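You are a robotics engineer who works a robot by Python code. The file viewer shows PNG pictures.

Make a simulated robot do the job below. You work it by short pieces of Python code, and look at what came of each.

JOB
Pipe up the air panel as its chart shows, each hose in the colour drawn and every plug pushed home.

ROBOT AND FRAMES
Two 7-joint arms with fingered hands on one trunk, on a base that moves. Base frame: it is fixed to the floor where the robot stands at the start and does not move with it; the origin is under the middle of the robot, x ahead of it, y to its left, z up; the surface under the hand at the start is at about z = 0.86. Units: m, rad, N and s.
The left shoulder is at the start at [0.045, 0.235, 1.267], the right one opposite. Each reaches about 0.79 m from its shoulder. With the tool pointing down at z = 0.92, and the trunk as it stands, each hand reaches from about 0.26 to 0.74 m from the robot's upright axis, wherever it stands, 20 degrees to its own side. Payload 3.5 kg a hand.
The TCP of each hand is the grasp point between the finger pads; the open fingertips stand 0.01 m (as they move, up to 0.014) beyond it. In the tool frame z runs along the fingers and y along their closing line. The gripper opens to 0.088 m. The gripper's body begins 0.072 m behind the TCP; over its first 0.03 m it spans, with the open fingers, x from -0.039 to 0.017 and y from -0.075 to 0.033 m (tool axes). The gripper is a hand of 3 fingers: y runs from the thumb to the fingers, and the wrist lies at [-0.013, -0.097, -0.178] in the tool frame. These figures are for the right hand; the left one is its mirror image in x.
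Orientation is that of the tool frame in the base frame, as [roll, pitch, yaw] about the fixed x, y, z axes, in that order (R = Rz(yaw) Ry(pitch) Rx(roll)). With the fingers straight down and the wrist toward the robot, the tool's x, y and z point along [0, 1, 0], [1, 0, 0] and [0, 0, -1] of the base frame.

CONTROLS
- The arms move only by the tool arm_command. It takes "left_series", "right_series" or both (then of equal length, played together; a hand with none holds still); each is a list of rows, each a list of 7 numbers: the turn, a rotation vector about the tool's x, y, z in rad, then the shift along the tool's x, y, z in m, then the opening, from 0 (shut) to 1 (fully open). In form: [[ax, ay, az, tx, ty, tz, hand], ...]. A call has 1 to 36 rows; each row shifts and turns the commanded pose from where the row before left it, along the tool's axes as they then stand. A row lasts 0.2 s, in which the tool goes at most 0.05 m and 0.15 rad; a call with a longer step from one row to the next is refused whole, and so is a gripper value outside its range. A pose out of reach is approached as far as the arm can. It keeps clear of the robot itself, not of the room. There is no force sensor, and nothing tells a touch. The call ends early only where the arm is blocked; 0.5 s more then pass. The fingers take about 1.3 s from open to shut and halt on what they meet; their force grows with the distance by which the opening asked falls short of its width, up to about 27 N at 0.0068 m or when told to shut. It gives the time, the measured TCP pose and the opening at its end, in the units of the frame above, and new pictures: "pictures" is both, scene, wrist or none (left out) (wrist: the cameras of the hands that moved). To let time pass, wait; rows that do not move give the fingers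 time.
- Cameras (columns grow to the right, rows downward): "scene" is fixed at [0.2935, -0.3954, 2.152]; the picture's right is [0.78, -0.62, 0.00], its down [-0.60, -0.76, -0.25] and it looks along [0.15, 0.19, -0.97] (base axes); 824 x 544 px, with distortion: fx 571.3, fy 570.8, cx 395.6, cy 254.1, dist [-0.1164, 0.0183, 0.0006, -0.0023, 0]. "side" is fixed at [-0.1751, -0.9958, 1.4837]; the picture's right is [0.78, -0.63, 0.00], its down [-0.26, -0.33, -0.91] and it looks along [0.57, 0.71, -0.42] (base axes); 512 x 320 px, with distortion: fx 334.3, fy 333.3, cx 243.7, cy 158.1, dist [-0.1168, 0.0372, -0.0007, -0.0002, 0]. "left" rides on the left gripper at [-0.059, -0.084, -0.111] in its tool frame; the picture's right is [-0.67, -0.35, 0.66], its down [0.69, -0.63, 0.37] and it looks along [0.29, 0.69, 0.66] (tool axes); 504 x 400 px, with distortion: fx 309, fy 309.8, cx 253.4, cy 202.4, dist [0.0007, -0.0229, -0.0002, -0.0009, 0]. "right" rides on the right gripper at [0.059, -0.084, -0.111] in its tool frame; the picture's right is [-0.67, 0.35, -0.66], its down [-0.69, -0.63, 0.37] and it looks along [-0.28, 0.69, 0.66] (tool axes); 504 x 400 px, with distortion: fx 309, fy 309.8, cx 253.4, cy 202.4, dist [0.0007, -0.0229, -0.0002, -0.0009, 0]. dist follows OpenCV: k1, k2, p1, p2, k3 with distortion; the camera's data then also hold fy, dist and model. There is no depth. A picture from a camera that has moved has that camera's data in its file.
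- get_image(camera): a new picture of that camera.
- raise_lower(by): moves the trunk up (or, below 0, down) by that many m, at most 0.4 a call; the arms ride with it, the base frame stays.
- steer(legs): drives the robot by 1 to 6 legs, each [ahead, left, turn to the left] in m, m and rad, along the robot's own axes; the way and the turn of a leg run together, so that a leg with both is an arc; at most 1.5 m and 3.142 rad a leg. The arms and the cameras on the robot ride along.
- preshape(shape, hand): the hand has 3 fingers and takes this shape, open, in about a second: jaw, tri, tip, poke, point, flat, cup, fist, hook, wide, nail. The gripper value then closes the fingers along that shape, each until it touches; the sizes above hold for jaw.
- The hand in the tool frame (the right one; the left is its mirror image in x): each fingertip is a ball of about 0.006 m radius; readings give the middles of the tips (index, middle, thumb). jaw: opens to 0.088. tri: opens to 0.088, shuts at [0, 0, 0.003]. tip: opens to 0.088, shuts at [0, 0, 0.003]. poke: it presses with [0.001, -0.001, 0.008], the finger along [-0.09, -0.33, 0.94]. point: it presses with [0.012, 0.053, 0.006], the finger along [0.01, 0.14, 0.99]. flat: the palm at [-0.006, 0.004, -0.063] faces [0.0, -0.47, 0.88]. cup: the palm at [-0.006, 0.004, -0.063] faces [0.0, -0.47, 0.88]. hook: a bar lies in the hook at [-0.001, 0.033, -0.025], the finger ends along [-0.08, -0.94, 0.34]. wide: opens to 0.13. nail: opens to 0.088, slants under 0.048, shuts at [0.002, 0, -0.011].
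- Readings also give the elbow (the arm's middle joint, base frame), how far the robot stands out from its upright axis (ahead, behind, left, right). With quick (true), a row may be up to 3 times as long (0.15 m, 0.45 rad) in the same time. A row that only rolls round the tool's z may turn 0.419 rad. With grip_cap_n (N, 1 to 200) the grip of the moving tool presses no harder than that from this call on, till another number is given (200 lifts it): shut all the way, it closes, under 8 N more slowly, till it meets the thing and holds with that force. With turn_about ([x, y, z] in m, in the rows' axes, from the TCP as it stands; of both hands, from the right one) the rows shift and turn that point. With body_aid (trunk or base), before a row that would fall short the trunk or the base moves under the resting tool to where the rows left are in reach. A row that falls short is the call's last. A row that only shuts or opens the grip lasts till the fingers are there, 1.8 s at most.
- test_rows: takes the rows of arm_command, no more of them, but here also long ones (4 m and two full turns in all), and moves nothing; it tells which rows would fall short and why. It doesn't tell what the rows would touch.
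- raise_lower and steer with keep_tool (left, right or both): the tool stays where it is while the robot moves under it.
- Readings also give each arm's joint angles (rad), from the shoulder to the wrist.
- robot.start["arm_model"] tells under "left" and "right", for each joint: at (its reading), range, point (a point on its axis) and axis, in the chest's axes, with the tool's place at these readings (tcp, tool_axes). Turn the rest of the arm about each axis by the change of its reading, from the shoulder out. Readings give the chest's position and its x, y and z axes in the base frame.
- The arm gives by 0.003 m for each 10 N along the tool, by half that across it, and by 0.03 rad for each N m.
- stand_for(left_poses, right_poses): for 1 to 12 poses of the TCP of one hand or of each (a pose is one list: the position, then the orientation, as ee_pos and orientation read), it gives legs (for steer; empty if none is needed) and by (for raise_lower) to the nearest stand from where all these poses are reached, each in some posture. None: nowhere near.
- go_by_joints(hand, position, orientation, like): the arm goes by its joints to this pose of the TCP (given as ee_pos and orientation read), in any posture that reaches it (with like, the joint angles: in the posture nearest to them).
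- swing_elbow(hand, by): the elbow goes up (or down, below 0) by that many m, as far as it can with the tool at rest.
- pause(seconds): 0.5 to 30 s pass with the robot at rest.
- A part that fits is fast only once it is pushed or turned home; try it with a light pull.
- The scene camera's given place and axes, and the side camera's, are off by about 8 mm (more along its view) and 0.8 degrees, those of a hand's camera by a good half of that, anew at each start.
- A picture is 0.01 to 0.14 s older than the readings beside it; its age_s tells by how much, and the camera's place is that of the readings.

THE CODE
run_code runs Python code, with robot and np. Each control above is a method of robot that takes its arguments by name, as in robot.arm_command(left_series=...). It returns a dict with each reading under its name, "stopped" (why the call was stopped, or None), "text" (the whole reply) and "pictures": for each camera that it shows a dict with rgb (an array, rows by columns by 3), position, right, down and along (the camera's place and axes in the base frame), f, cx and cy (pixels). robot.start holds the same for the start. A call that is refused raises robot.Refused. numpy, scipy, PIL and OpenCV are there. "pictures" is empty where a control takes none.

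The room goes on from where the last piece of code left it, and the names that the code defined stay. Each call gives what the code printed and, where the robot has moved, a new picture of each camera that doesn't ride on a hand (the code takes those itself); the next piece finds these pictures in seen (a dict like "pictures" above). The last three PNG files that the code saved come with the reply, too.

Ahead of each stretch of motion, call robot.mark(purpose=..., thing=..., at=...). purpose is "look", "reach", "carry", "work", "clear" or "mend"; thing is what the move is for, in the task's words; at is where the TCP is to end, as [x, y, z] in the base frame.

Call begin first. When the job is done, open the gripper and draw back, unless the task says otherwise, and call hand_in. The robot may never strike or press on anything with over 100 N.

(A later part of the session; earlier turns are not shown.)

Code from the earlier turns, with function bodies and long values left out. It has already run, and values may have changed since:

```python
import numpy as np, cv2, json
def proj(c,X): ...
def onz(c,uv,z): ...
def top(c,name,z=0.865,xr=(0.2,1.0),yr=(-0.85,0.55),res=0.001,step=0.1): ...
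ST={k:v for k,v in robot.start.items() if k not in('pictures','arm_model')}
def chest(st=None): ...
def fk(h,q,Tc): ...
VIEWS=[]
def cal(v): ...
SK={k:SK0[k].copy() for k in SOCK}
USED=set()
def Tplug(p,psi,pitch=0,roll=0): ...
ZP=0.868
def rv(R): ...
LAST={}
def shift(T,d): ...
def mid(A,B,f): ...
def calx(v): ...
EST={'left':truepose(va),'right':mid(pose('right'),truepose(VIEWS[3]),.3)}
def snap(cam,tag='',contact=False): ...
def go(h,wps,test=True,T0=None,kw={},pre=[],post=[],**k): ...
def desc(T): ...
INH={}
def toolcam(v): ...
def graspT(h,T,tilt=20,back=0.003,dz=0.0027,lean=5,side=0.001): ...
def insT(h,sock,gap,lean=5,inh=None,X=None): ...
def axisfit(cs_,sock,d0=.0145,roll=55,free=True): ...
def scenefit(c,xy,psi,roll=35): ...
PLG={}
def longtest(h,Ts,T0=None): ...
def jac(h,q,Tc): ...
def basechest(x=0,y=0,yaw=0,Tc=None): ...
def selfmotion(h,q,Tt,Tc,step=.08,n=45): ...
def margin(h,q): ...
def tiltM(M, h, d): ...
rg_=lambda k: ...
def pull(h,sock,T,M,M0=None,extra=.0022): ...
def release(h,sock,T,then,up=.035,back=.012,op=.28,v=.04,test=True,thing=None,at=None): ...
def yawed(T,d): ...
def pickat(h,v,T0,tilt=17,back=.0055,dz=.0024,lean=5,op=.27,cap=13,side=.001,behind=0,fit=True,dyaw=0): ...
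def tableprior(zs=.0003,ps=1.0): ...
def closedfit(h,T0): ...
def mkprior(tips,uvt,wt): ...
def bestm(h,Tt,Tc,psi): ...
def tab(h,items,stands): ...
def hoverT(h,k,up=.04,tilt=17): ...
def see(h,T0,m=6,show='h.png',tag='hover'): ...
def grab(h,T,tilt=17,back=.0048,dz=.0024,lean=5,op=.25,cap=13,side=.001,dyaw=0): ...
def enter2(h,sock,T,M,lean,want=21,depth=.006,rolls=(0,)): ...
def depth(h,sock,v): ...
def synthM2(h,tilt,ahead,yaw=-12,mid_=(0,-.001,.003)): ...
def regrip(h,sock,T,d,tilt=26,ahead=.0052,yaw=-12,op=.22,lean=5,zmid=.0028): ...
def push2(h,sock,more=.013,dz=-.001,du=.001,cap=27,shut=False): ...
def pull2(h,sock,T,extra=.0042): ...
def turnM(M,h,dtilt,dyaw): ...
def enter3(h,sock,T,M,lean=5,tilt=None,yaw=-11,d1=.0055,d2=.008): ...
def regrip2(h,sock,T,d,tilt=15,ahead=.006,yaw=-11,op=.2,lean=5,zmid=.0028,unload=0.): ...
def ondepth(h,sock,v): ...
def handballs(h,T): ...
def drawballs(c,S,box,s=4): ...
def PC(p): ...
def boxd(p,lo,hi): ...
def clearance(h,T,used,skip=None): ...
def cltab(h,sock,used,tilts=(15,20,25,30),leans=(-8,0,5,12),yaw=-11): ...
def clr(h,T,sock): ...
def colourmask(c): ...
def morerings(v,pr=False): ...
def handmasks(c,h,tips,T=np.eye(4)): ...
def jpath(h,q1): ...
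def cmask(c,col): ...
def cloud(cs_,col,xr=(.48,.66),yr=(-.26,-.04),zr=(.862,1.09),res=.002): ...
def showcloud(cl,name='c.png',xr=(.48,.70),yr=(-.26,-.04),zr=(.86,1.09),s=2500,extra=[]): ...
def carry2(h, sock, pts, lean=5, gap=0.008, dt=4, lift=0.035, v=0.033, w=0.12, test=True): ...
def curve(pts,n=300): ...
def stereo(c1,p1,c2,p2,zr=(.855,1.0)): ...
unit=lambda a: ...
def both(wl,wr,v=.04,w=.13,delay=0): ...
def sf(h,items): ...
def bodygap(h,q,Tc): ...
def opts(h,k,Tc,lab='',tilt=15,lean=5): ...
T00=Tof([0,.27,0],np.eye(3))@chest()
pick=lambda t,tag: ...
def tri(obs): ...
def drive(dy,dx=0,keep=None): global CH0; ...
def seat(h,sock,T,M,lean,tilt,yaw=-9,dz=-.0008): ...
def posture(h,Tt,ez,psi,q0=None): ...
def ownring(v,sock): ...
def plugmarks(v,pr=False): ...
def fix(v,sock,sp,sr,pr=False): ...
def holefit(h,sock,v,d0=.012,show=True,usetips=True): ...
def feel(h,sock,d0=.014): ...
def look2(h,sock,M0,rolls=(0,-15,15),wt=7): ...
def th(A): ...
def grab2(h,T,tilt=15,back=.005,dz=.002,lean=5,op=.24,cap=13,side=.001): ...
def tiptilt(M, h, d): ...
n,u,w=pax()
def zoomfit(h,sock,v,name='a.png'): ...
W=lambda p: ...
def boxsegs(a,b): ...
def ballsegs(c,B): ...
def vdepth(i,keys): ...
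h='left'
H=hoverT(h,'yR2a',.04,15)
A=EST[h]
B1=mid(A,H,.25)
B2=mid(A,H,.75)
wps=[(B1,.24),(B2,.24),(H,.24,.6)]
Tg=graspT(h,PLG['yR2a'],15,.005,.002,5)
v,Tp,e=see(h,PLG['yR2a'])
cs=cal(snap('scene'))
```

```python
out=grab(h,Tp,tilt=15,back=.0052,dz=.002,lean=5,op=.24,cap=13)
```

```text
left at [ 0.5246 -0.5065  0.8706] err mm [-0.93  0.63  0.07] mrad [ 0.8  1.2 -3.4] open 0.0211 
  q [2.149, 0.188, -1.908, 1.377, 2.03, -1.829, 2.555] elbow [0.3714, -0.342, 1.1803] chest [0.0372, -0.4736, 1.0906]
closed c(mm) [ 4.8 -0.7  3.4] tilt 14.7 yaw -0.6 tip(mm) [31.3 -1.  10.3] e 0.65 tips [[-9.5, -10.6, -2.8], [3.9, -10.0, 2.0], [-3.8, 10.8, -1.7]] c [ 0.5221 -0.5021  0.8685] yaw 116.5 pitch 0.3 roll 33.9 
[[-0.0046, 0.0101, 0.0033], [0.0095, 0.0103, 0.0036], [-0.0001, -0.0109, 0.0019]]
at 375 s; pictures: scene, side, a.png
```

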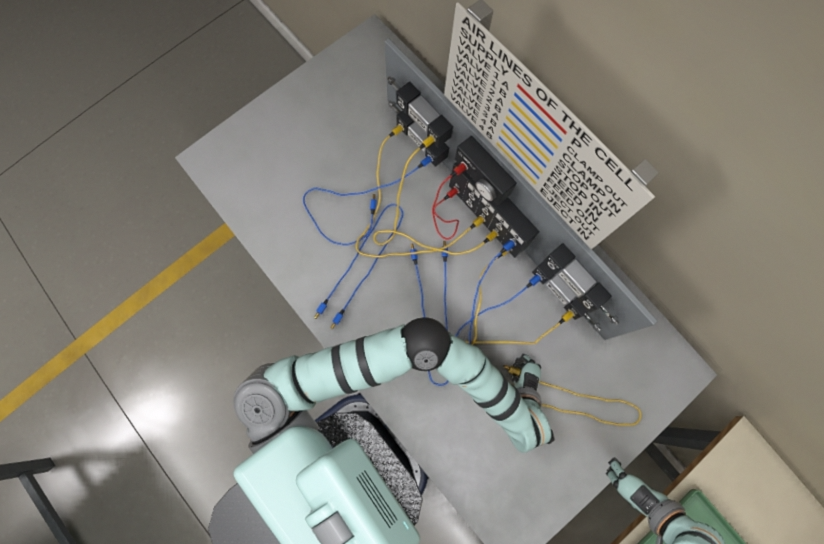

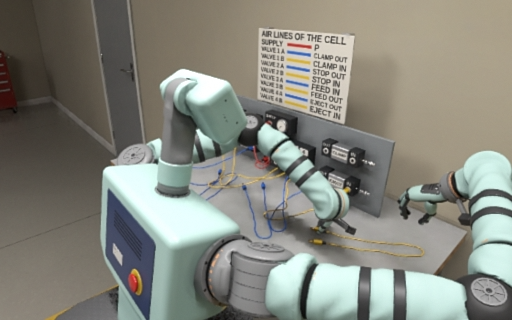

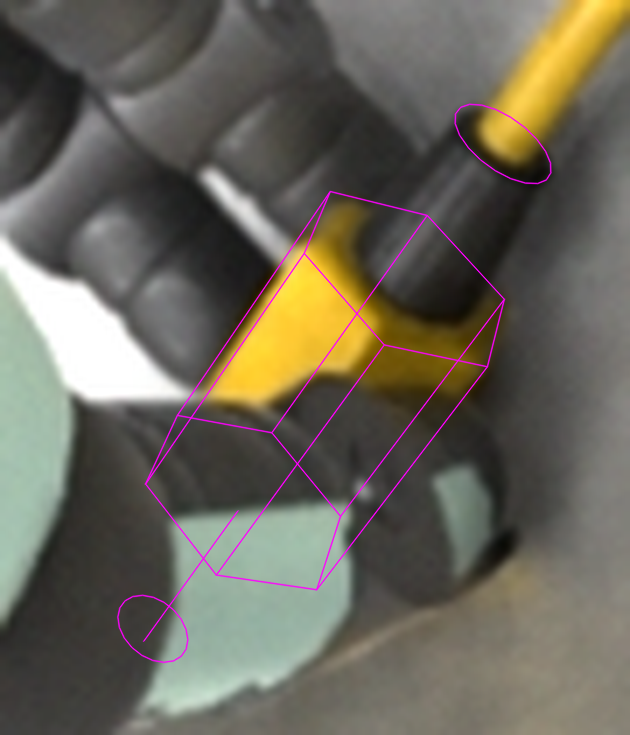

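```python
sock='CI'
pts=[(.25,np.array([.53,-.485,.96]),.9),(.7,np.array([.565,-.47,1.03]),1),(1,lambda p:p+[-.03,0,.0],.7)]
Mx=carry2(h,sock,pts,lean=5,dt=2,lift=.03)
v,T,M=look2(h,sock,INH[h])
```

```text
clear: [['plugs', '102'], ['cyl', '102'], ['cyl', '59'], ['cyl', '29']]
left at [ 0.6481 -0.4787  1.0475] err mm [ 1.07  1.44 -0.33] mrad [-5.1 -3.8  5.5] open 0.0093 
  q [1.813, 0.663, -1.087, 1.086, 2.243, -1.278, -0.496] elbow [0.3881, -0.1822, 1.1459] chest [0.0377, -0.4714, 1.0915]
loc left ['CI', 'EI'] tcp shift mm [ 0.65  0.52 -0.11] rot [-0.5 -0.   0.7] max px 0.61
in hand c(mm) [ 4.3 -1.4  3.2] tilt 11.7 yaw -3.6 tip(mm) [31.1 -3.1  8.7] e 0.85 tips [[-10.4, -11.5, -2.2], [3.5, -11.2, 2.1], [-3.3, 10.5, -1.4]] c [ 0.653  -0.4781  1.0459] yaw 5.4 pitch 4.9 roll 50.2 
CI: tip depth -7.2 right -3.7 up 2.4 mm | axis right -3.8 up 4.8 deg
at 380 s; pictures: scene, side, a.png, w.png
```

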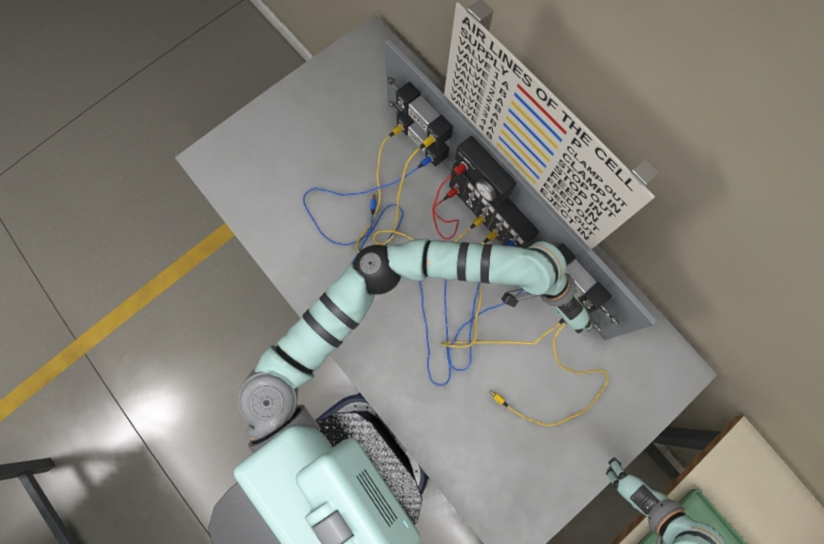

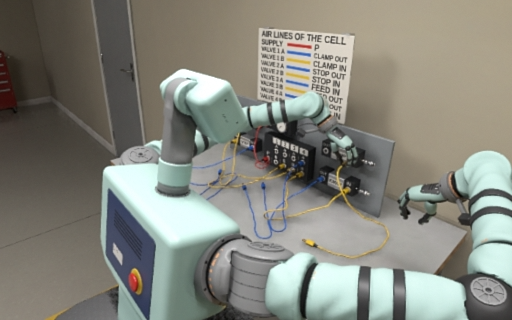

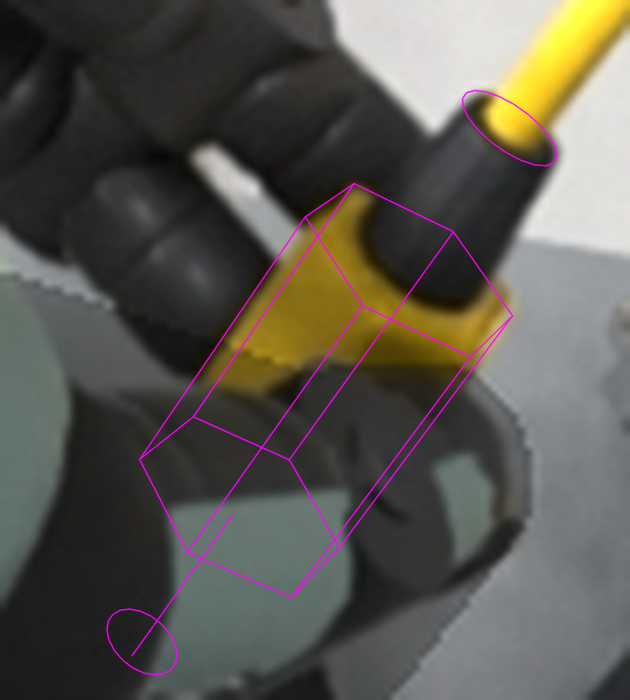

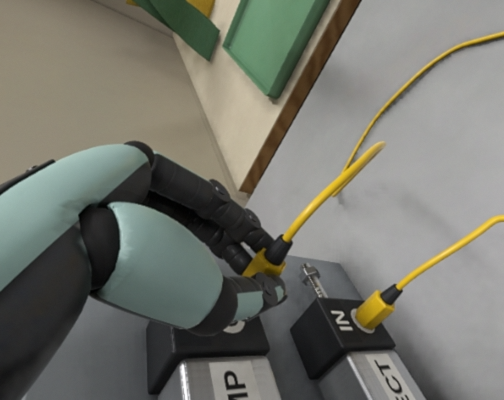

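```python
v,T,M,d=seat(h,sock,T,M,5,17,yaw=-10); zoomfit(h,sock,v)
```

```text
aim c(mm) [ 4.3 -1.9  3.6] tilt 17.0 yaw -10.0 tip(mm) [30.  -6.6 11.4]
loc left ['CI', 'EI'] tcp shift mm [ 1.14  0.64 -0.19] rot [-1.2  0.5  1.1] max px 0.56
hand vs command: depth -0.9 right 0.6 up 0.6 mm [ 7.2  4.1 -2.5]
CI in bore: depth 6.4 axis right -4.5 up 2.8 deg | centre right 2.0 up -1.0 mm | e 0.88
c(mm) [ 3.5 -0.5  5.1] tilt 13.5 yaw -14.4 tip(mm) [29.2 -7.3 11.3] | tips (along,right,up) [[-10.0, 10.0, 0.3], [2.7, 8.9, 4.3], [-4.5, -10.9, 0.6]] TCP to face 25.7
loc left ['EI'] tcp shift mm [-0.    0.53 -0.34] rot [0.8 0.2 0.3] max px 0.09
hand vs command: depth -4.1 right 0.9 up 3.5 mm [ 5.8 -0.  -6.1]
CI in bore: depth 14.9 axis right -3.8 up 2.0 deg | centre right 1.0 up 0.9 mm | e 0.88
c(mm) [ 0.5 -0.3  4.5] tilt 14.6 yaw -13.9 tip(mm) [26.2 -6.9 11.2] | tips (along,right,up) [[-7.0, 10.3, 0.5], [5.6, 9.1, 4.2], [-2.2, -9.3, 0.4]] TCP to face 14.2
CI depth on axis 14.18
loc left ['EI'] tcp shift mm [-0.34  0.02 -0.2 ] rot [ 0.1  0.5 -0.2] max px 0.06
hand vs command: depth 1.4 right -0.7 up 0.9 mm [5.  0.3 3.7]
CI in bore: depth 15.4 axis right 0.1 up 2.8 deg | centre right -0.1 up -0.5 mm | e 0.82
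c(mm) [ 3.5 -1.3  4.9] tilt 14.2 yaw -9.5 tip(mm) [29.6 -5.8 11.5] | tips (along,right,up) [[-10.8, 10.1, -1.1], [2.6, 9.6, 3.8], [-1.7, -9.8, 0.8]] TCP to face 16.8
CI depth on axis 14.93
CI in bore: depth 15.5 axis right -0.0 up 2.9 deg | centre right -0.0 up -0.6 mm | e 0.82
at 385 s; pictures: scene, side, w.png, a.png
```

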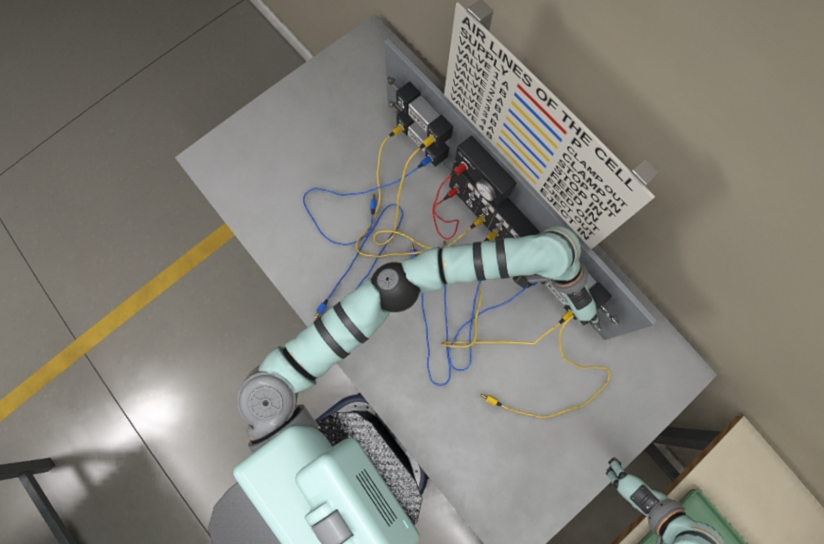

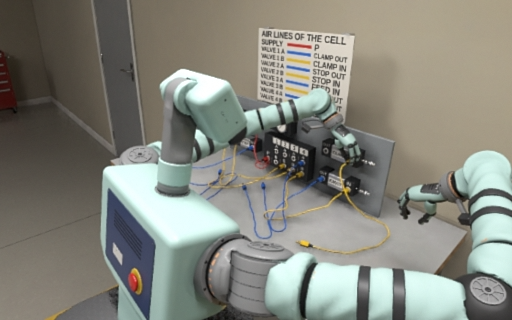

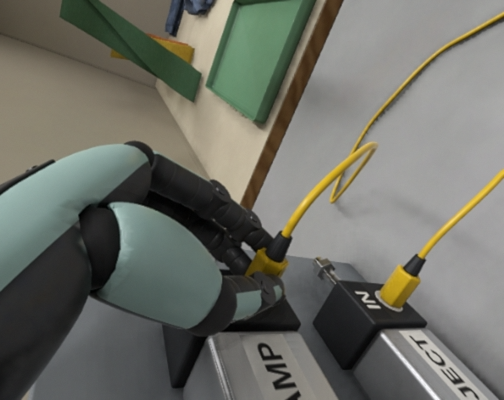

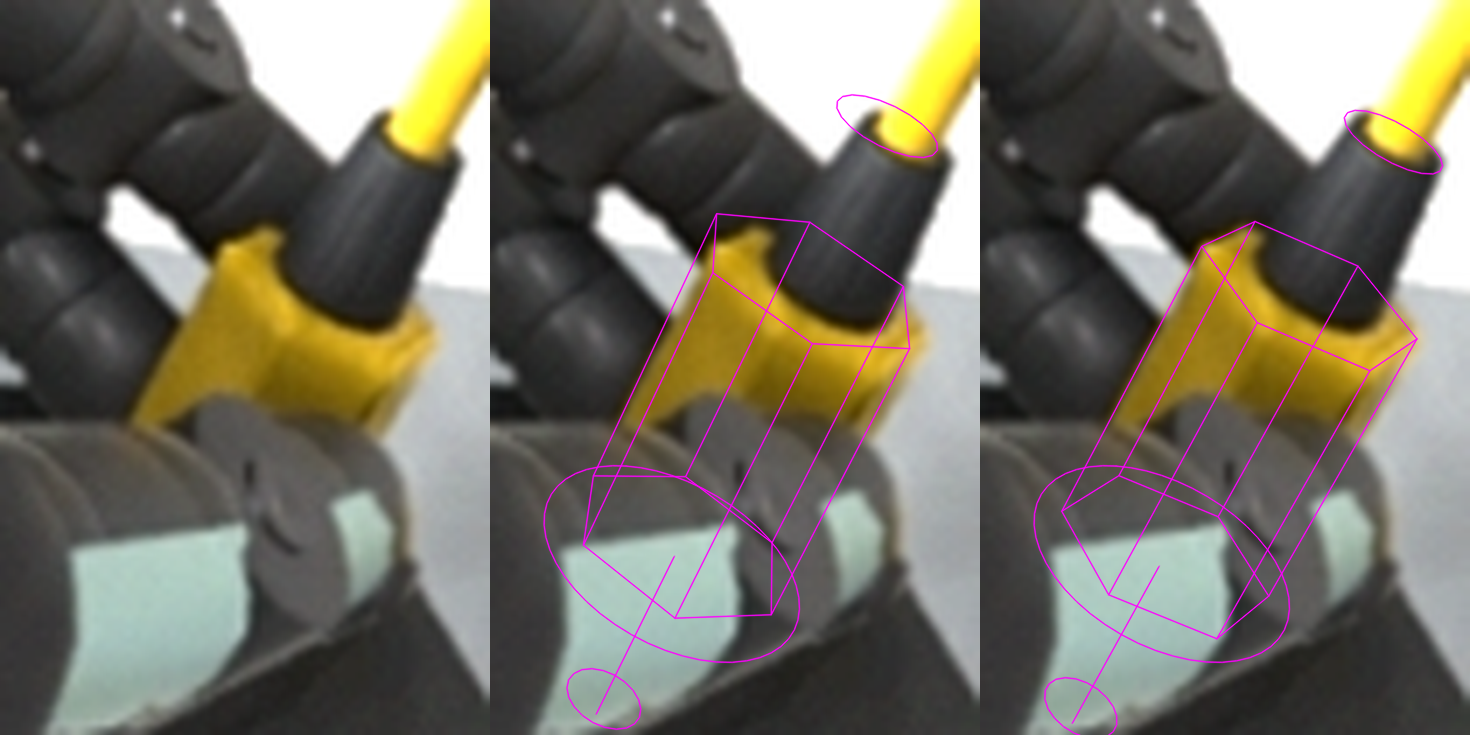

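```python
USED.add('CI'); TCI=T.copy()
cs=cal(snap('scene')); top(cs,'t.png',.868,(.2,.75),(-.75,.15),res=.0006,step=.05)
p=onz(cs,np.array([[492,401.]]),ZP); print(p)
PLG['yR2b'],e=scenefit(cs,np.ravel(p)[:2],105); print(desc(PLG['yR2b']),e)
for by in(-.474,-.37,-.27,-.2):
    Tc=basechest(0,by,0,T00)
    for ps in(100,80,70,60,45):
        PLG['x']=Tplug(PLG['yR2b'][:3,3],np.radians(ps),0,0); opts('right','x',Tc,'by %.2f psi %d'%(by,ps))
```

```text
[[ 0.4413 -0.519   0.8685]]
c [ 0.4418 -0.5159  0.8685] yaw 114.0 pitch 0.0 roll 35.0 tip [ 0.4306 -0.4909  0.8685] 0.48009638082592
by -0.47 psi 100 right x margin -0.12 gap 0.241 [ 1.51  0.59 -1.18  1.35  2.98 -2.32 -1.4 ] elbow [ 0.39 -0.77  1.05]
by -0.47 psi 80 right x margin 0.10 gap 0.247 [ 1.29  0.61 -0.87  1.48  2.76 -2.22 -1.1 ] elbow [ 0.37 -0.8   0.99]
by -0.47 psi 70 right x margin 0.22 gap 0.248 [ 1.21  0.63 -0.78  1.57  2.64 -2.11 -1.  ] elbow [ 0.36 -0.81  0.98]
by -0.47 psi 60 right x margin 0.35 gap 0.254 [ 1.17  0.69 -0.78  1.66  2.52 -1.91 -0.96] elbow [ 0.35 -0.83  0.98]
by -0.47 psi 45 right x margin 0.54 gap 0.252 [ 1.11  0.76 -0.76  1.79  2.33 -1.66 -0.84] elbow [ 0.33 -0.85  0.97]
by -0.37 psi 100 right x margin -0.17 gap 0.262 [ 1.57  0.9  -1.39  1.5   3.03 -2.22 -1.66] elbow [ 0.37 -0.74  1.09]
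by -0.37 psi 80 right x margin -0.03 gap 0.275 [ 1.31  0.95 -1.03  1.59  2.89 -2.15 -1.35] elbow [ 0.34 -0.78  1.04]
by -0.37 psi 70 right x margin 0.07 gap 0.276 [ 1.16  0.94 -0.83  1.65  2.8  -2.12 -1.18] elbow [ 0.32 -0.79  1.01]
by -0.37 psi 60 right x margin 0.18 gap 0.274 [ 1.05  0.94 -0.69  1.71  2.69 -2.03 -1.07] elbow [ 0.31 -0.79  0.99]
by -0.37 psi 45 right x margin 0.35 gap 0.271 [ 0.93  0.96 -0.58  1.83  2.51 -1.84 -0.94] elbow [ 0.28 -0.81  0.97]
by -0.27 psi 100 right x none
by -0.27 psi 80 right x margin -0.14 gap 0.291 [ 1.35  1.2  -1.19  1.57  3.01 -2.18 -1.6 ] elbow [ 0.3  -0.72  1.08]
by -0.27 psi 70 right x margin -0.08 gap 0.297 [ 1.16  1.2  -0.94  1.61  2.94 -2.16 -1.43] elbow [ 0.29 -0.74  1.05]
by -0.27 psi 60 right x margin 0.01 gap 0.298 [ 0.99  1.18 -0.7   1.65  2.86 -2.12 -1.27] elbow [ 0.27 -0.74  1.02]
by -0.27 psi 45 right x margin 0.16 gap 0.294 [ 0.78  1.13 -0.42  1.74  2.7  -2.03 -1.07] elbow [ 0.24 -0.75  0.99]
by -0.20 psi 100 right x none
by -0.20 psi 80 right x none
by -0.20 psi 70 right x margin -0.17 gap 0.303 [ 1.2   1.34 -1.07  1.51  3.04 -2.22 -1.61] elbow [ 0.27 -0.69  1.08]
by -0.20 psi 60 right x margin -0.11 gap 0.308 [ 0.99  1.32 -0.77  1.55  2.97 -2.2  -1.44] elbow [ 0.25 -0.7   1.05]
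by -0.20 psi 45 right x margin 0.03 gap 0.308 [ 0.72  1.24 -0.38  1.62  2.83 -2.14 -1.2 ] elbow [ 0.22 -0.7   1.01]
at 385 s; pictures: t.png
```

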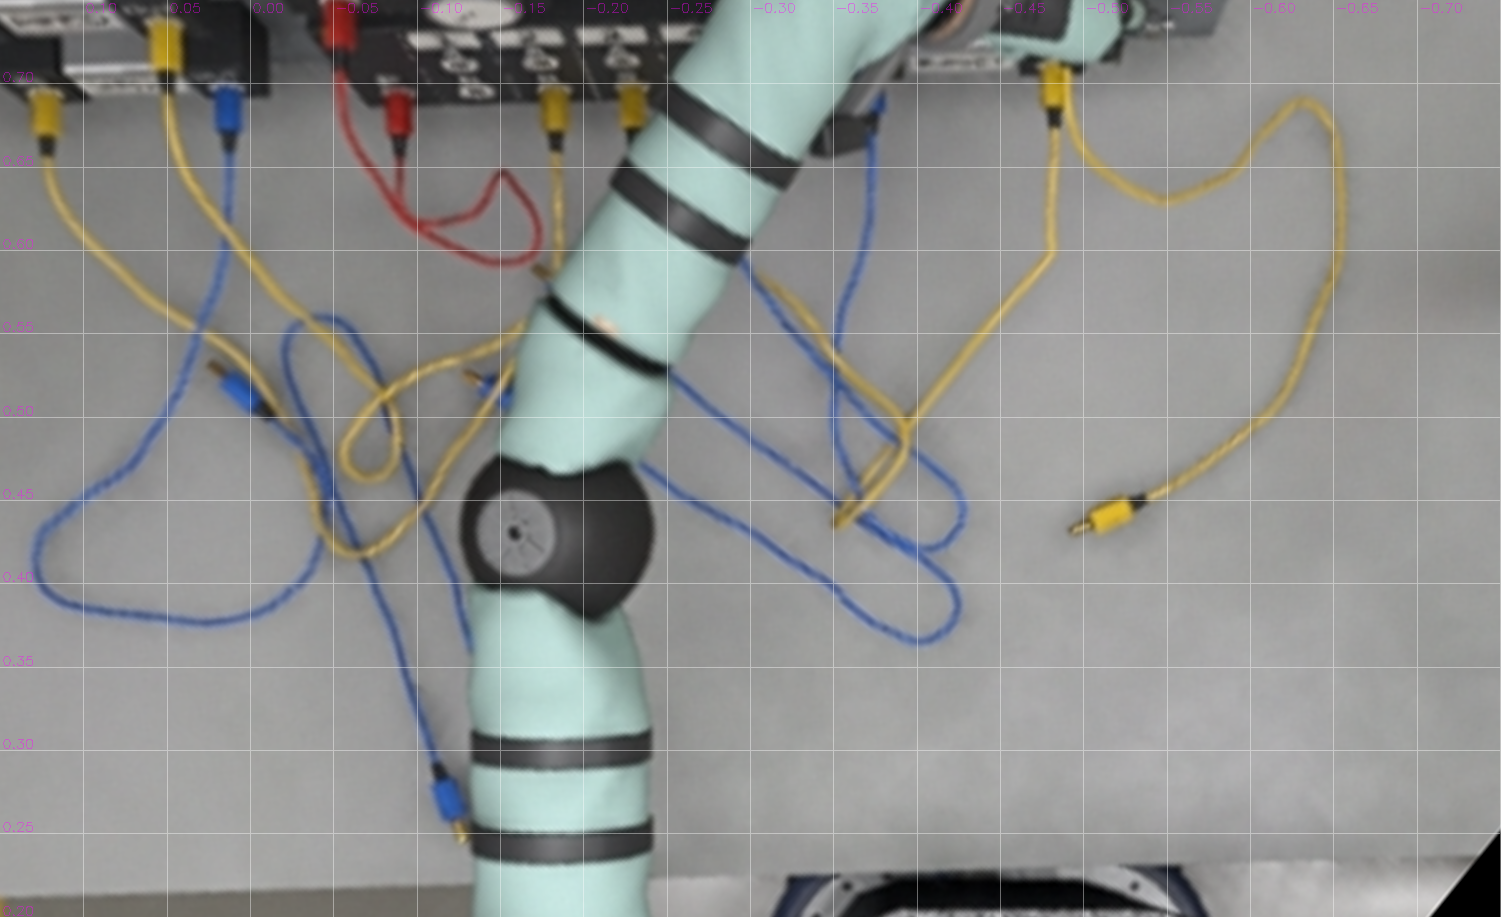

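```python
for by in(-.55,-.62,-.70,-.78,-.86):
    for yaw in(0,):
        Tc=basechest(0,by,yaw,T00); opts('right','yR2b',Tc,'by %.2f'%by); opts('right','yR2b',Tc,'   lean0',lean=0);opts('right','yR2b',Tc,'   lean10',lean=10)
sf('right',['yR2b'])
print([j['range'] for j in robot.start['arm_model']['right']['joints']] if 'joints' in robot.start['arm_model']['right'] else robot.start['arm_model']['right'])
```

```text
by -0.55 right yR2b none
   lean0 right yR2b margin -0.08 gap 0.217 [ 1.62  0.33 -1.21  1.14  2.95 -2.42 -1.5 ] elbow [ 0.4  -0.76  1.05]
   lean10 right yR2b none
by -0.62 right yR2b none
   lean0 right yR2b margin -0.05 gap 0.193 [ 1.63  0.02 -1.    0.78  2.91 -2.68 -1.34] elbow [ 0.37 -0.74  1.04]
   lean10 right yR2b none
by -0.70 right yR2b none
   lean0 right yR2b none
   lean10 right yR2b none
by -0.78 right yR2b none
   lean0 right yR2b none
   lean10 right yR2b none
by -0.86 right yR2b none
   lean0 right yR2b none
   lean10 right yR2b none
right ['yR2b'] legs: [] by: -0.1
{'at': [1.23499, 1.62141, -0.75067, 2.02371, -2.14623, 1.605, -2.83878], 'range': [[-1.15192, 2.96706], [-0.40143, 2.56563], [-2.56563, 2.56563], [0.03491, 2.51327], [-2.86234, 2.86234], [-2.86234, 2.86234], [-3.00197, 3.00197]], 'point': [[0.0369, -0.172, 0.0012], [0.0556, -0.2354, 0.0141], [0.0766, -0.3212, 0.0331], [0.1506, -0.5127, 0.089], [0.2293, -0.4708, 0.1243], [0.3606, -0.3374, 0.177], [0.3958, -0.3374, 0.1348]], 'axis': [[-0.0008, -0.9551, 0.2963], [-0.3273, -0.2797, -0.9026], [0.2325, -0.9497, 0.21], [-0.4465, 0.0877, 0.8905], [0.6752, 0.686, 0.271], [0.1216, 0.8266, -0.5496], [0.6405, 0.0003, -0.768]], 'slides': [False, False, False, False, False, False, False], 'tcp': [0.4661, -0.3247, 0.0042], 'tool_axes': [[-0.0006, 1.0, -0.0001], [0.9988, 0.0006, 0.0493], [0.0493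, -0.0001, -0.9988]]}
at 385 s; pictures: scene, side
```

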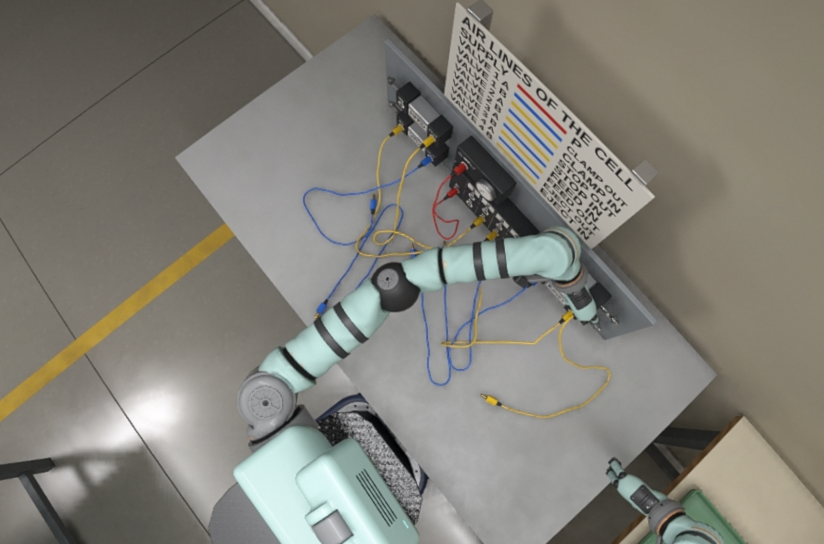

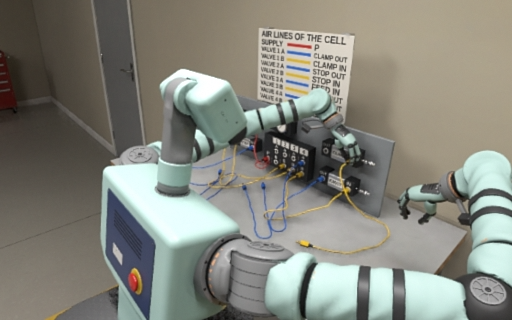

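```python
def wrap(a): return (a+np.pi)%(2*np.pi)-np.pi
def flipq(q): q=q.copy(); q[4]=wrap(q[4]+np.pi); q[5]=-q[5]; q[6]=wrap(q[6]+np.pi); return q
def allsol(h,Tt,Tc,seeds=6):
    rg=np.random.default_rng(0); out=[]
    for i in range(seeds):
        q0=np.array([1.5,.6,-1.1,1.4,2.2,-1.6,rg.uniform(-3,3)])+rg.normal(0,.3,7)*(i>0)
        o=selfmotion(h,q0,Tt,Tc,step=.12,n=40)
        for q,e in o:
            q=wrap(q); 
            if q[3]<0: continue
            out+=[(q,e),(flipq(q),e)]
        if len(out)>100 and any(margin(h,q)>0 for q,e in out): break
    return out
def fam(h,Tt,Tc,lab='',ezmin=.96,pr=True):
    o=allsol(h,Tt,Tc); res={}
    for sg in(-1,1):
        c_=[(min(margin(h,q),bodygap(h,q,Tc)*6,(2.45-abs(q[5]))*1.5),q,e) for q,e in o if q[5]*sg>0 and e[2]>ezmin and margin(h,q)>-.1]
        if c_:
            b=max(c_,key=lambda t:t[0]); res[sg]=b
            if pr: print(lab,h,'fam',sg,'score %.2f margin %.2f gap %.3f'%(b[0],margin(h,b[1]),bodygap(h,b[1],Tc)),np.round(b[1],2),'elbow',np.round(b[2],2))
    if not res and pr: print(lab,h,'none')
    return res
gT=lambda h,k,tilt=15,lean=5:graspT(h,PLG[k],tilt,.005,.002,lean)
for by in(-.474,-.37,-.27):
    fam('right',gT('right','yR2b'),basechest(0,by,0,T00),'yR2b by %.2f'%by)
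for by in(-.474,-.37,-.27,-.2,-.1):
    for s_ in('1B','1A'): fam('right',insT('right',s_,-.022,5,synthM2('right',22,.003,-10)),basechest(0,by,0,T00),'%s by %.2f'%(s_,by))
print(longtest('right',[shift(gT('right','yR2b'),[0,0,.1]),gT('right','yR2b')]))
```

```text
yR2b by -0.47 right fam -1 score 0.28 margin 0.28 gap 0.182 [ 2.14  0.42 -2.23  1.26  2.25 -1.88  2.72] elbow [ 0.39 -0.67  1.19]
yR2b by -0.47 right fam 1 score 0.64 margin 0.69 gap 0.206 [ 1.95  0.52 -1.88  1.27 -1.27  2.02 -0.28] elbow [ 0.4  -0.71  1.15]
yR2b by -0.37 right fam -1 score 0.32 margin 0.32 gap 0.208 [ 2.1   0.71 -2.22  1.46  2.04 -1.88  2.68] elbow [ 0.38 -0.66  1.2 ]
yR2b by -0.37 right fam 1 score 0.62 margin 0.64 gap 0.228 [ 1.93  0.8  -1.93  1.46 -1.38  2.03 -0.38] elbow [ 0.38 -0.69  1.17]
yR2b by -0.27 right fam -1 score 0.45 margin 0.45 gap 0.243 [ 1.95  1.   -2.06  1.52  1.67 -2.07  2.55] elbow [ 0.35 -0.65  1.18]
yR2b by -0.27 right fam 1 score 0.52 margin 0.57 gap 0.247 [ 1.91  1.02 -2.    1.52 -0.08  2.11  0.86] elbow [ 0.35 -0.65  1.17]
1B by -0.47 right none
1A by -0.47 right none
1B by -0.37 right none
1A by -0.37 right none
1B by -0.27 right fam -1 score 0.38 margin 0.38 gap 0.195 [ 1.8   0.15 -1.24  0.41  2.44 -1.14 -1.16] elbow [ 0.39 -0.41  1.09]
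1B by -0.27 right fam 1 score 0.38 margin 0.38 gap 0.192 [ 1.86  0.16 -1.55  0.42 -0.36  1.07  1.9 ] elbow [ 0.39 -0.41  1.1 ]
1A by -0.27 right fam -1 score 0.37 margin 0.37 gap 0.189 [ 1.88  0.17 -1.23  0.4   2.48 -1.21 -1.1 ] elbow [ 0.39 -0.41  1.12]
1A by -0.27 right fam 1 score 0.37 margin 0.37 gap 0.186 [ 1.94  0.18 -1.55  0.41 -0.33  1.15  1.97] elbow [ 0.38 -0.41  1.13]
1B by -0.20 right fam -1 score 0.77 margin 0.77 gap 0.222 [ 1.6   0.38 -0.91  0.81  2.09 -1.25 -0.97] elbow [ 0.4  -0.43  1.06]
1B by -0.20 right fam 1 score 0.78 margin 0.78 gap 0.211 [ 1.84  0.46 -1.6   0.81 -0.39  0.95  1.89] elbow [ 0.4  -0.43  1.12]
1A by -0.20 right fam -1 score 0.77 margin 0.77 gap 0.218 [ 1.65  0.38 -0.81  0.8   2.06 -1.36 -0.88] elbow [ 0.4  -0.42  1.08]
1A by -0.20 right fam 1 score 0.78 margin 0.78 gap 0.204 [ 1.92  0.49 -1.59  0.81 -0.36  1.02  1.96] elbow [ 0.4  -0.43  1.15]
1B by -0.10 right fam -1 score 0.89 margin 0.89 gap 0.238 [ 1.38  0.49 -0.52  1.    1.94 -1.55 -0.9 ] elbow [ 0.38 -0.39  1.01]
1B by -0.10 right fam 1 score 0.98 margin 0.98 gap 0.235 [ 1.77  0.73 -1.55  1.02 -0.4   1.    1.83] elbow [ 0.39 -0.41  1.13]
1A by -0.10 right fam -1 score 0.88 margin 0.88 gap 0.236 [ 1.44  0.47 -0.43  1.    1.94 -1.68 -0.8 ] elbow [ 0.39 -0.38  1.03]
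1A by -0.10 right fam 1 score 0.98 margin 0.98 gap 0.228 [ 1.85  0.76 -1.54  1.01 -0.37  1.07  1.9 ] elbow [ 0.39 -0.41  1.15]
right hand would fall short: row 1, 2 (row 1: joint 5 at its end (1 is at the shoulder); short by 0.212 m and 1.449 rad; another posture of the arm reaches the last pose; with body_aid the robot looks for a place from which the rows are in reach)
at 385 s; pictures: scene, side
```

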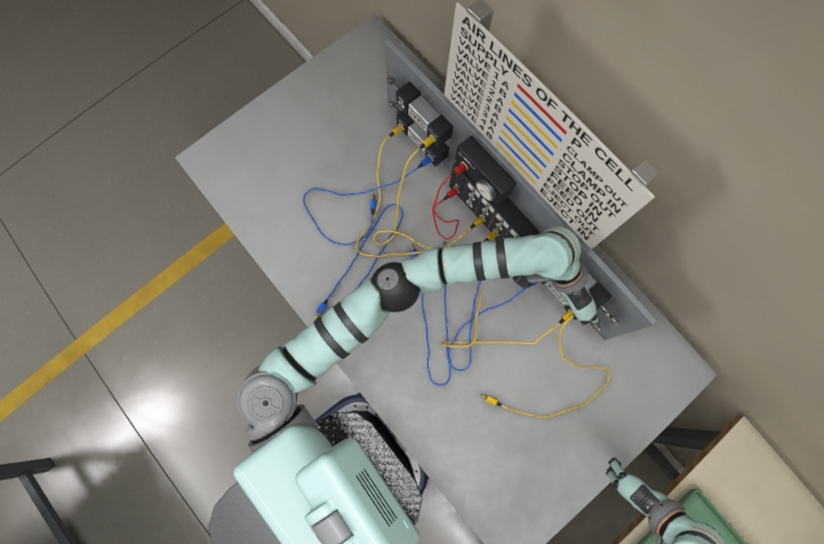

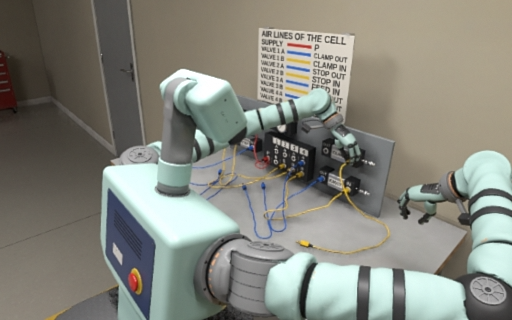

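```python
def flipq(h,q,Tc):
    # the other exact solution of the oblique wrist
    Tt=fk(h,q,Tc)[0]; T_,J,pts=jac(h,q,Tc); a5=J[3:,4]/np.linalg.norm(J[3:,4]); a7=J[3:,6]/np.linalg.norm(J[3:,6])
    q2=q.copy(); q2[5]=-q[5]; J2=jac(h,q2,Tc)[1]; b7=J2[3:,6]/np.linalg.norm(J2[3:,6])
    pa=a7-a5*(a7@a5); pb=b7-a5*(b7@a5); q2[4]=wrap(q[4]+np.arctan2(np.cross(pb,pa)@a5,pa@pb))
    T2=fk(h,q2,Tc)[0]; q2[6]=wrap(q[6]+rv(Tt[:3,:3]@T2[:3,:3].T)@a7); return q2
q=np.array(ST['right_joint angles']); Tc=chest(); q2=flipq('right',q,Tc); print(q2, np.abs(fk('right',q2,Tc)[0]-fk('right',q,Tc)[0]).max())
```

```text
[ 1.398   1.515  -0.855   1.578  -1.2612  1.614   1.2709] 2.2735041762533825e-05
at 385 s; pictures: none, as the robot has not moved
```

```python
def allsol(h,Tt,Tc,seeds=8):
    rg=np.random.default_rng(0); out=[]
    for i in range(seeds):
        q0=np.array([1.5,.6,-1.1,1.4,2.2,-1.6,rg.uniform(-3,3)])+rg.normal(0,.3,7)*(i>0)
        o=selfmotion(h,q0,Tt,Tc,step=.14,n=34)
        for q,e in o:
            q=wrap(q)
            if q[3]<0 or e[2]<.9: continue
            out+=[(q,e),(flipq(h,q,Tc),e)]
        if len(out)>60 and any(margin(h,q)>0 for q,e in out): break
    return out
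def fam(h,Tt,Tc,lab='',ezmin=.96,pr=True):
    o=allsol(h,Tt,Tc); res={}; s=''
    for sg in(-1,1):
        c_=[(min(margin(h,q),bodygap(h,q,Tc)*6),q,e) for q,e in o if q[5]*sg>0 and e[2]>ezmin and margin(h,q)>-.1]
        if c_:
            b=max(c_,key=lambda t:t[0]); res[sg]=b; s+='  [%+d] %.2f %s elb %s'%(sg,b[0],np.round(b[1],2).tolist(),np.round(b[2],2).tolist())
    if pr: print(lab,h,s or 'none')
    return res
import time; t0=time.time()
for by in(-.474,-.37,-.27,-.22):
    fam('right',gT('right','yR2b'),basechest(0,by,0,T00),'yR2b by %.2f'%by)
for by in(-.27,-.22,-.1):
    for s_ in('1B','1A','2A','3A'): fam('right',insT('right',s_,-.022,5,synthM2('right',22,.003,-10)),basechest(0,by,0,T00),'%s by %.2f'%(s_,by))
for by in(-.27,-.2,-.1,0):
    for k in('bC1','bC2','bL2','bM1','bM2'):
        for hh in('right','left'): fam(hh,gT(hh,k),basechest(0,by,0,T00),'%s by %.2f'%(k,by))
print(time.time()-t0)
```

```text
03, -1.43, -0.86] elb [0.4, -0.46, 1.07]  [+1] 0.83 [1.89, 0.56, -1.56, 0.87, -0.95, 1.03, 1.41] elb [0.4, -0.47, 1.15]
3A by -0.22 right   [-1] 0.86 [1.51, 0.48, -0.61, 0.94, 2.01, -1.54, -0.84] elb [0.39, -0.49, 1.05]  [+1] 0.92 [1.86, 0.67, -1.53, 0.95, -0.96, 1.06, 1.36] elb [0.39, -0.51, 1.15]
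1B by -0.10 right   [-1] 0.89 [1.37, 0.49, -0.51, 1.0, 1.94, -1.56, -0.9] elb [0.38, -0.38, 1.01]  [+1] 0.98 [1.76, 0.73, -1.52, 1.02, -0.96, 1.0, 1.31] elb [0.39, -0.41, 1.12]
1A by -0.10 right   [-1] 0.88 [1.45, 0.5, -0.49, 1.0, 1.98, -1.64, -0.82] elb [0.39, -0.38, 1.04]  [+1] 0.98 [1.84, 0.75, -1.52, 1.01, -0.98, 1.08, 1.34] elb [0.39, -0.41, 1.15]
2A by -0.10 right   [-1] 0.89 [1.38, 0.49, -0.28, 1.01, 1.94, -1.83, -0.8] elb [0.38, -0.39, 1.02]  [+1] 1.00 [1.8, 0.84, -1.5, 1.03, -0.98, 1.14, 1.25] elb [0.38, -0.44, 1.15]
3A by -0.10 right   [-1] 0.90 [1.34, 0.52, -0.15, 1.0, 1.96, -1.96, -0.81] elb [0.38, -0.4, 1.01]  [+1] 0.98 [1.77, 0.92, -1.49, 1.02, -0.98, 1.21, 1.15] elb [0.37, -0.46, 1.14]
bC1 by -0.27 right   [-1] 0.32 [1.88, 0.1, -2.21, 0.35, -2.49, -1.73, -1.66] elb [0.38, -0.4, 1.09]  [+1] 0.32 [1.77, 0.14, -1.54, 0.36, -1.13, 1.77, 0.53] elb [0.39, -0.41, 1.07]
bC1 by -0.27 left   [-1] 0.65 [1.14, 0.76, -0.83, 1.87, 1.11, -1.49, 0.85] elb [0.34, 0.11, 0.98]  [+1] 0.30 [1.98, 0.91, -1.94, 1.88, -2.57, 0.79, -2.2] elb [0.37, 0.08, 1.19]
bC2 by -0.27 right   [-1] 0.49 [1.51, 0.08, -0.7, 0.75, 2.35, -2.05, -1.16] elb [0.38, -0.42, 1.01]  [+1] 0.63 [1.79, 0.23, -1.54, 0.76, -1.1, 1.63, 0.63] elb [0.39, -0.44, 1.09]
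bC2 by -0.27 left   [-1] 0.35 [1.09, 0.87, -0.88, 2.17, 1.12, -1.79, 1.33] elb [0.32, 0.14, 0.98]  [+1] 0.07 [2.15, 0.93, -2.15, 2.17, -2.79, 1.05, -1.8] elb [0.35, 0.08, 1.23]
bL2 by -0.27 right none
bL2 by -0.27 left   [-1] 0.39 [0.54, 1.16, -0.26, 2.12, 1.37, -1.28, 0.35] elb [0.19, 0.23, 0.97]  [+1] 0.37 [1.93, 1.56, -2.08, 2.15, -2.48, 0.47, -2.54] elb [0.23, 0.22, 1.19]
bM1 by -0.27 right   [-1] -0.06 [2.69, -0.45, -2.06, 1.08, -2.91, -2.0, -3.07] elb [0.21, -0.23, 1.2]  [+1] 0.08 [2.11, -0.32, -1.56, 1.09, -2.33, 2.7, -1.36] elb [0.3, -0.28, 1.12]
bM1 by -0.27 left   [-1] 0.14 [2.16, 0.7, -2.01, 2.23, 2.73, -1.71, -2.35] elb [0.37, 0.01, 1.22]  [+1] 0.29 [2.39, 0.55, -2.25, 2.22, -1.18, 1.42, -0.34] elb [0.35, -0.05, 1.27]
bM2 by -0.27 right   [-1] -0.02 [2.83, -0.39, -2.18, 1.3, -2.89, -1.75, 2.99] elb [0.2, -0.24, 1.23]  [+1] 0.24 [2.07, -0.16, -1.58, 1.32, -2.24, 2.6, -1.2] elb [0.33, -0.31, 1.13]
bM2 by -0.27 left   [-1] 0.05 [2.07, 0.61, -1.87, 2.08, 2.81, -1.86, -2.24] elb [0.39, -0.01, 1.2]  [+1] 0.44 [2.31, 0.5, -2.11, 2.08, -1.22, 1.58, -0.35] elb [0.36, -0.06, 1.25]
bC1 by -0.20 right   [-1] 0.62 [1.41, 0.23, -0.46, 0.76, 2.25, -2.17, -1.09] elb [0.38, -0.41, 1.0]  [+1] 0.74 [1.72, 0.45, -1.52, 0.77, -1.11, 1.64, 0.63] elb [0.4, -0.43, 1.09]
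bC1 by -0.20 left   [-1] 0.76 [1.2, 0.53, -0.84, 1.75, 1.04, -1.61, 0.92] elb [0.36, 0.11, 0.96]  [+1] 0.36 [2.14, 0.65, -2.09, 1.76, -2.5, 0.73, -1.96] elb [0.38, 0.06, 1.21]
bC2 by -0.20 right   [-1] 0.50 [1.31, 0.17, -0.46, 1.03, 2.36, -2.37, -0.9] elb [0.37, -0.4, 0.97]  [+1] 0.88 [1.78, 0.48, -1.6, 1.05, -1.03, 1.55, 0.64] elb [0.4, -0.44, 1.1]
bC2 by -0.20 left   [-1] 0.46 [1.22, 0.67, -0.99, 2.06, 1.12, -1.91, 1.48] elb [0.35, 0.14, 0.98]  [+1] 0.21 [2.39, 0.55, -2.32, 2.05, -2.65, 0.89, -1.43] elb [0.35, 0.02, 1.27]
bL2 by -0.20 right   [-1] 0.35 [1.71, -0.05, -1.07, 0.5, 2.48, -1.56, -1.27] elb [0.36, -0.3, 1.06]  [+1] 0.39 [1.83, -0.02, -1.53, 0.5, -1.01, 1.43, 0.92] elb [0.37, -0.29, 1.08]
bL2 by -0.20 left   [-1] 0.34 [0.73, 1.05, -0.47, 2.17, 1.25, -1.42, 0.6] elb [0.24, 0.27, 0.96]  [+1] 0.30 [1.42, 1.41, -1.39, 2.2, -2.57, 0.88, -2.7] elb [0.26, 0.29, 1.12]
bM1 by -0.20 right   [-1] -0.06 [2.23, -0.09, -1.7, 1.51, 2.92, -2.22, -2.48] elb [0.33, -0.25, 1.18]  [+1] 0.32 [2.05, -0.08, -1.57, 1.51, -2.17, 2.53, -1.04] elb [0.35, -0.26, 1.13]
bM1 by -0.20 left   [-1] 0.05 [2.83, -0.07, -2.51, 2.02, -2.76, -1.24, 2.88] elb [0.24, -0.16, 1.3]  [+1] 0.47 [2.33, 0.41, -2.07, 2.04, -1.14, 1.55, -0.31] elb [0.36, -0.02, 1.25]
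bM2 by -0.20 right   [-1] 0.02 [2.26, 0.03, -1.78, 1.67, 2.85, -2.07, -2.57] elb [0.34, -0.27, 1.2]  [+1] 0.46 [2.06, 0.06, -1.63, 1.68, -2.06, 2.4, -0.93] elb [0.36, -0.3, 1.15]
bM2 by -0.20 left   [-1] 0.06 [2.82, -0.13, -2.49, 1.85, -2.67, -1.39, 2.94] elb [0.23, -0.18, 1.28]  [+1] 0.64 [2.18, 0.37, -1.89, 1.88, -1.32, 1.8, -0.31] elb [0.38, -0.02, 1.21]
bC1 by -0.10 right   [-1] 0.44 [1.28, 0.42, -0.37, 0.94, 2.42, -2.41, -0.96] elb [0.37, -0.38, 0.98]  [+1] 0.92 [1.7, 0.71, -1.6, 0.95, -1.06, 1.67, 0.51] elb [0.39, -0.41, 1.1]
bC1 by -0.10 left   [-1] 0.84 [1.8, 0.44, -1.55, 1.5, 1.18, -1.17, 1.3] elb [0.4, 0.13, 1.11]  [+1] 0.54 [2.14, 0.37, -2.0, 1.5, -2.32, 0.8, -2.08] elb [0.38, 0.08, 1.19]
bC2 by -0.10 right   [-1] 0.27 [1.22, 0.47, -0.55, 1.24, 2.6, -2.38, -0.9] elb [0.36, -0.39, 0.97]  [+1] 1.15 [1.61, 0.74, -1.39, 1.25, -1.29, 1.69, 0.6] elb [0.39, -0.43, 1.08]
bC2 by -0.10 left   [-1] 0.71 [1.31, 0.34, -1.02, 1.8, 1.08, -2.02, 1.54] elb [0.37, 0.14, 0.97]  [+1] 0.44 [2.33, 0.34, -2.13, 1.8, -2.41, 0.98, -1.63] elb [0.36, 0.06, 1.24]
bL2 by -0.10 right   [-1] 0.62 [1.38, 0.22, -0.73, 1.08, 2.19, -1.79, -0.95] elb [0.38, -0.3, 0.99]  [+1] 0.82 [1.79, 0.42, -1.58, 1.09, -0.96, 1.23, 1.04] elb [0.4, -0.32, 1.1]
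bL2 by -0.10 left   [-1] 0.37 [1.05, 0.9, -0.83, 2.15, 1.13, -1.53, 0.95] elb [0.31, 0.32, 0.98]  [+1] 0.13 [1.72, 1.1, -1.65, 2.16, -2.73, 1.05, -2.4] elb [0.34, 0.31, 1.14]
bM1 by -0.10 right   [-1] 0.12 [2.31, 0.16, -1.83, 1.95, 2.74, -1.88, -2.59] elb [0.35, -0.21, 1.22]  [+1] 0.55 [2.31, 0.16, -1.83, 1.95, -1.6, 1.88, -0.66] elb [0.35, -0.21, 1.22]
bM1 by -0.10 left   [-1] 0.02 [2.94, -0.34, -2.49, 1.68, -2.35, -1.59, 2.94] elb [0.19, -0.12, 1.26]  [+1] 0.64 [1.91, 0.24, -1.58, 1.71, -1.67, 2.17, -0.26] elb [0.39, 0.06, 1.13]
bM2 by -0.10 right   [-1] 0.21 [2.32, 0.27, -1.91, 2.06, 2.65, -1.8, -2.66] elb [0.35, -0.24, 1.24]  [+1] 0.45 [2.51, 0.18, -2.05, 2.06, -1.37, 1.55, -0.66] elb [0.32, -0.2, 1.27]
bM2 by -0.10 left   [-1] 0.10 [2.64, -0.16, -2.27, 1.47, -2.7, -1.7, -2.9] elb [0.26, -0.08, 1.25]  [+1] 0.51 [1.94, 0.11, -1.58, 1.49, -1.72, 2.27, -0.4] elb [0.38, 0.02, 1.12]
bC1 by 0.00 right   [-1] 0.25 [1.93, 0.78, -2.3, 0.94, -2.61, -1.72, -2.02] elb [0.38, -0.32, 1.16]  [+1] 0.92 [1.65, 0.88, -1.6, 0.95, -1.15, 1.83, 0.3] elb [0.37, -0.36, 1.1]
bC1 by 0.00 left   [-1] 0.50 [1.9, 0.1, -1.6, 1.08, 1.3, -1.09, 1.21] elb [0.38, 0.12, 1.11]  [+1] 0.49 [1.96, 0.09, -1.69, 1.08, -2.34, 1.03, -2.46] elb [0.38, 0.12, 1.12]
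bC2 by 0.00 right   [-1] 0.16 [2.09, 0.79, -2.41, 1.3, -2.68, -1.55, -2.22] elb [0.37, -0.32, 1.2]  [+1] 1.08 [1.6, 0.97, -1.47, 1.31, -1.26, 1.79, 0.39] elb [0.36, -0.39, 1.1]
bC2 by 0.00 left   [-1] 0.58 [1.94, 0.17, -1.61, 1.44, 1.33, -1.48, 1.77] elb [0.38, 0.14, 1.13]  [+1] 0.52 [2.21, 0.12, -1.92, 1.44, -2.3, 1.15, -1.93] elb [0.36, 0.1, 1.19]
bL2 by 0.00 right   [-1] 0.57 [1.22, 0.43, -0.61, 1.33, 2.3, -1.97, -0.87] elb [0.36, -0.28, 0.96]  [+1] 1.11 [1.66, 0.71, -1.46, 1.34, -1.12, 1.31, 1.02] elb [0.39, -0.31, 1.09]
bL2 by 0.00 left   [-1] 0.52 [1.24, 0.62, -0.99, 1.99, 1.08, -1.68, 1.15] elb [0.36, 0.33, 0.98]  [+1] 0.18 [2.12, 0.69, -2.01, 2.0, -2.68, 0.94, -1.92] elb [0.38, 0.28, 1.21]
bM1 by 0.00 right   [-1] 0.23 [2.45, 0.33, -2.07, 2.28, 2.52, -1.52, -2.77] elb [0.34, -0.15, 1.28]  [+1] 0.24 [2.69, 0.16, -2.22, 2.27, -1.2, 1.2, -0.6] elb [0.28, -0.09, 1.31]
bM1 by 0.00 left   [-1] 0.14 [2.55, -0.26, -2.16, 1.22, -2.65, -1.89, -2.67] elb [0.27, 0.0, 1.21]  [+1] 0.31 [1.98, -0.09, -1.55, 1.23, -1.75, 2.35, -0.48] elb [0.35, 0.07, 1.11]
bM2 by 0.00 right   [-1] 0.15 [2.45, 0.44, -2.18, 2.36, 2.4, -1.48, -2.81] elb [0.34, -0.18, 1.28]  [+1] 0.16 [2.72, 0.19, -2.37, 2.35, -1.23, 1.06, -0.6] elb [0.28, -0.1, 1.32]
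bM2 by 0.00 left   [-1] 0.09 [2.28, -0.31, -1.94, 0.88, -2.77, -2.26, -2.29] elb [0.29, 0.0, 1.15]  [+1] 0.13 [2.02, -0.27, -1.57, 0.88, -1.9, 2.55, -0.78] elb [0.32, 0.02, 1.1]
33.50214195251465
at 385 s; pictures: none, as the robot has not moved
```

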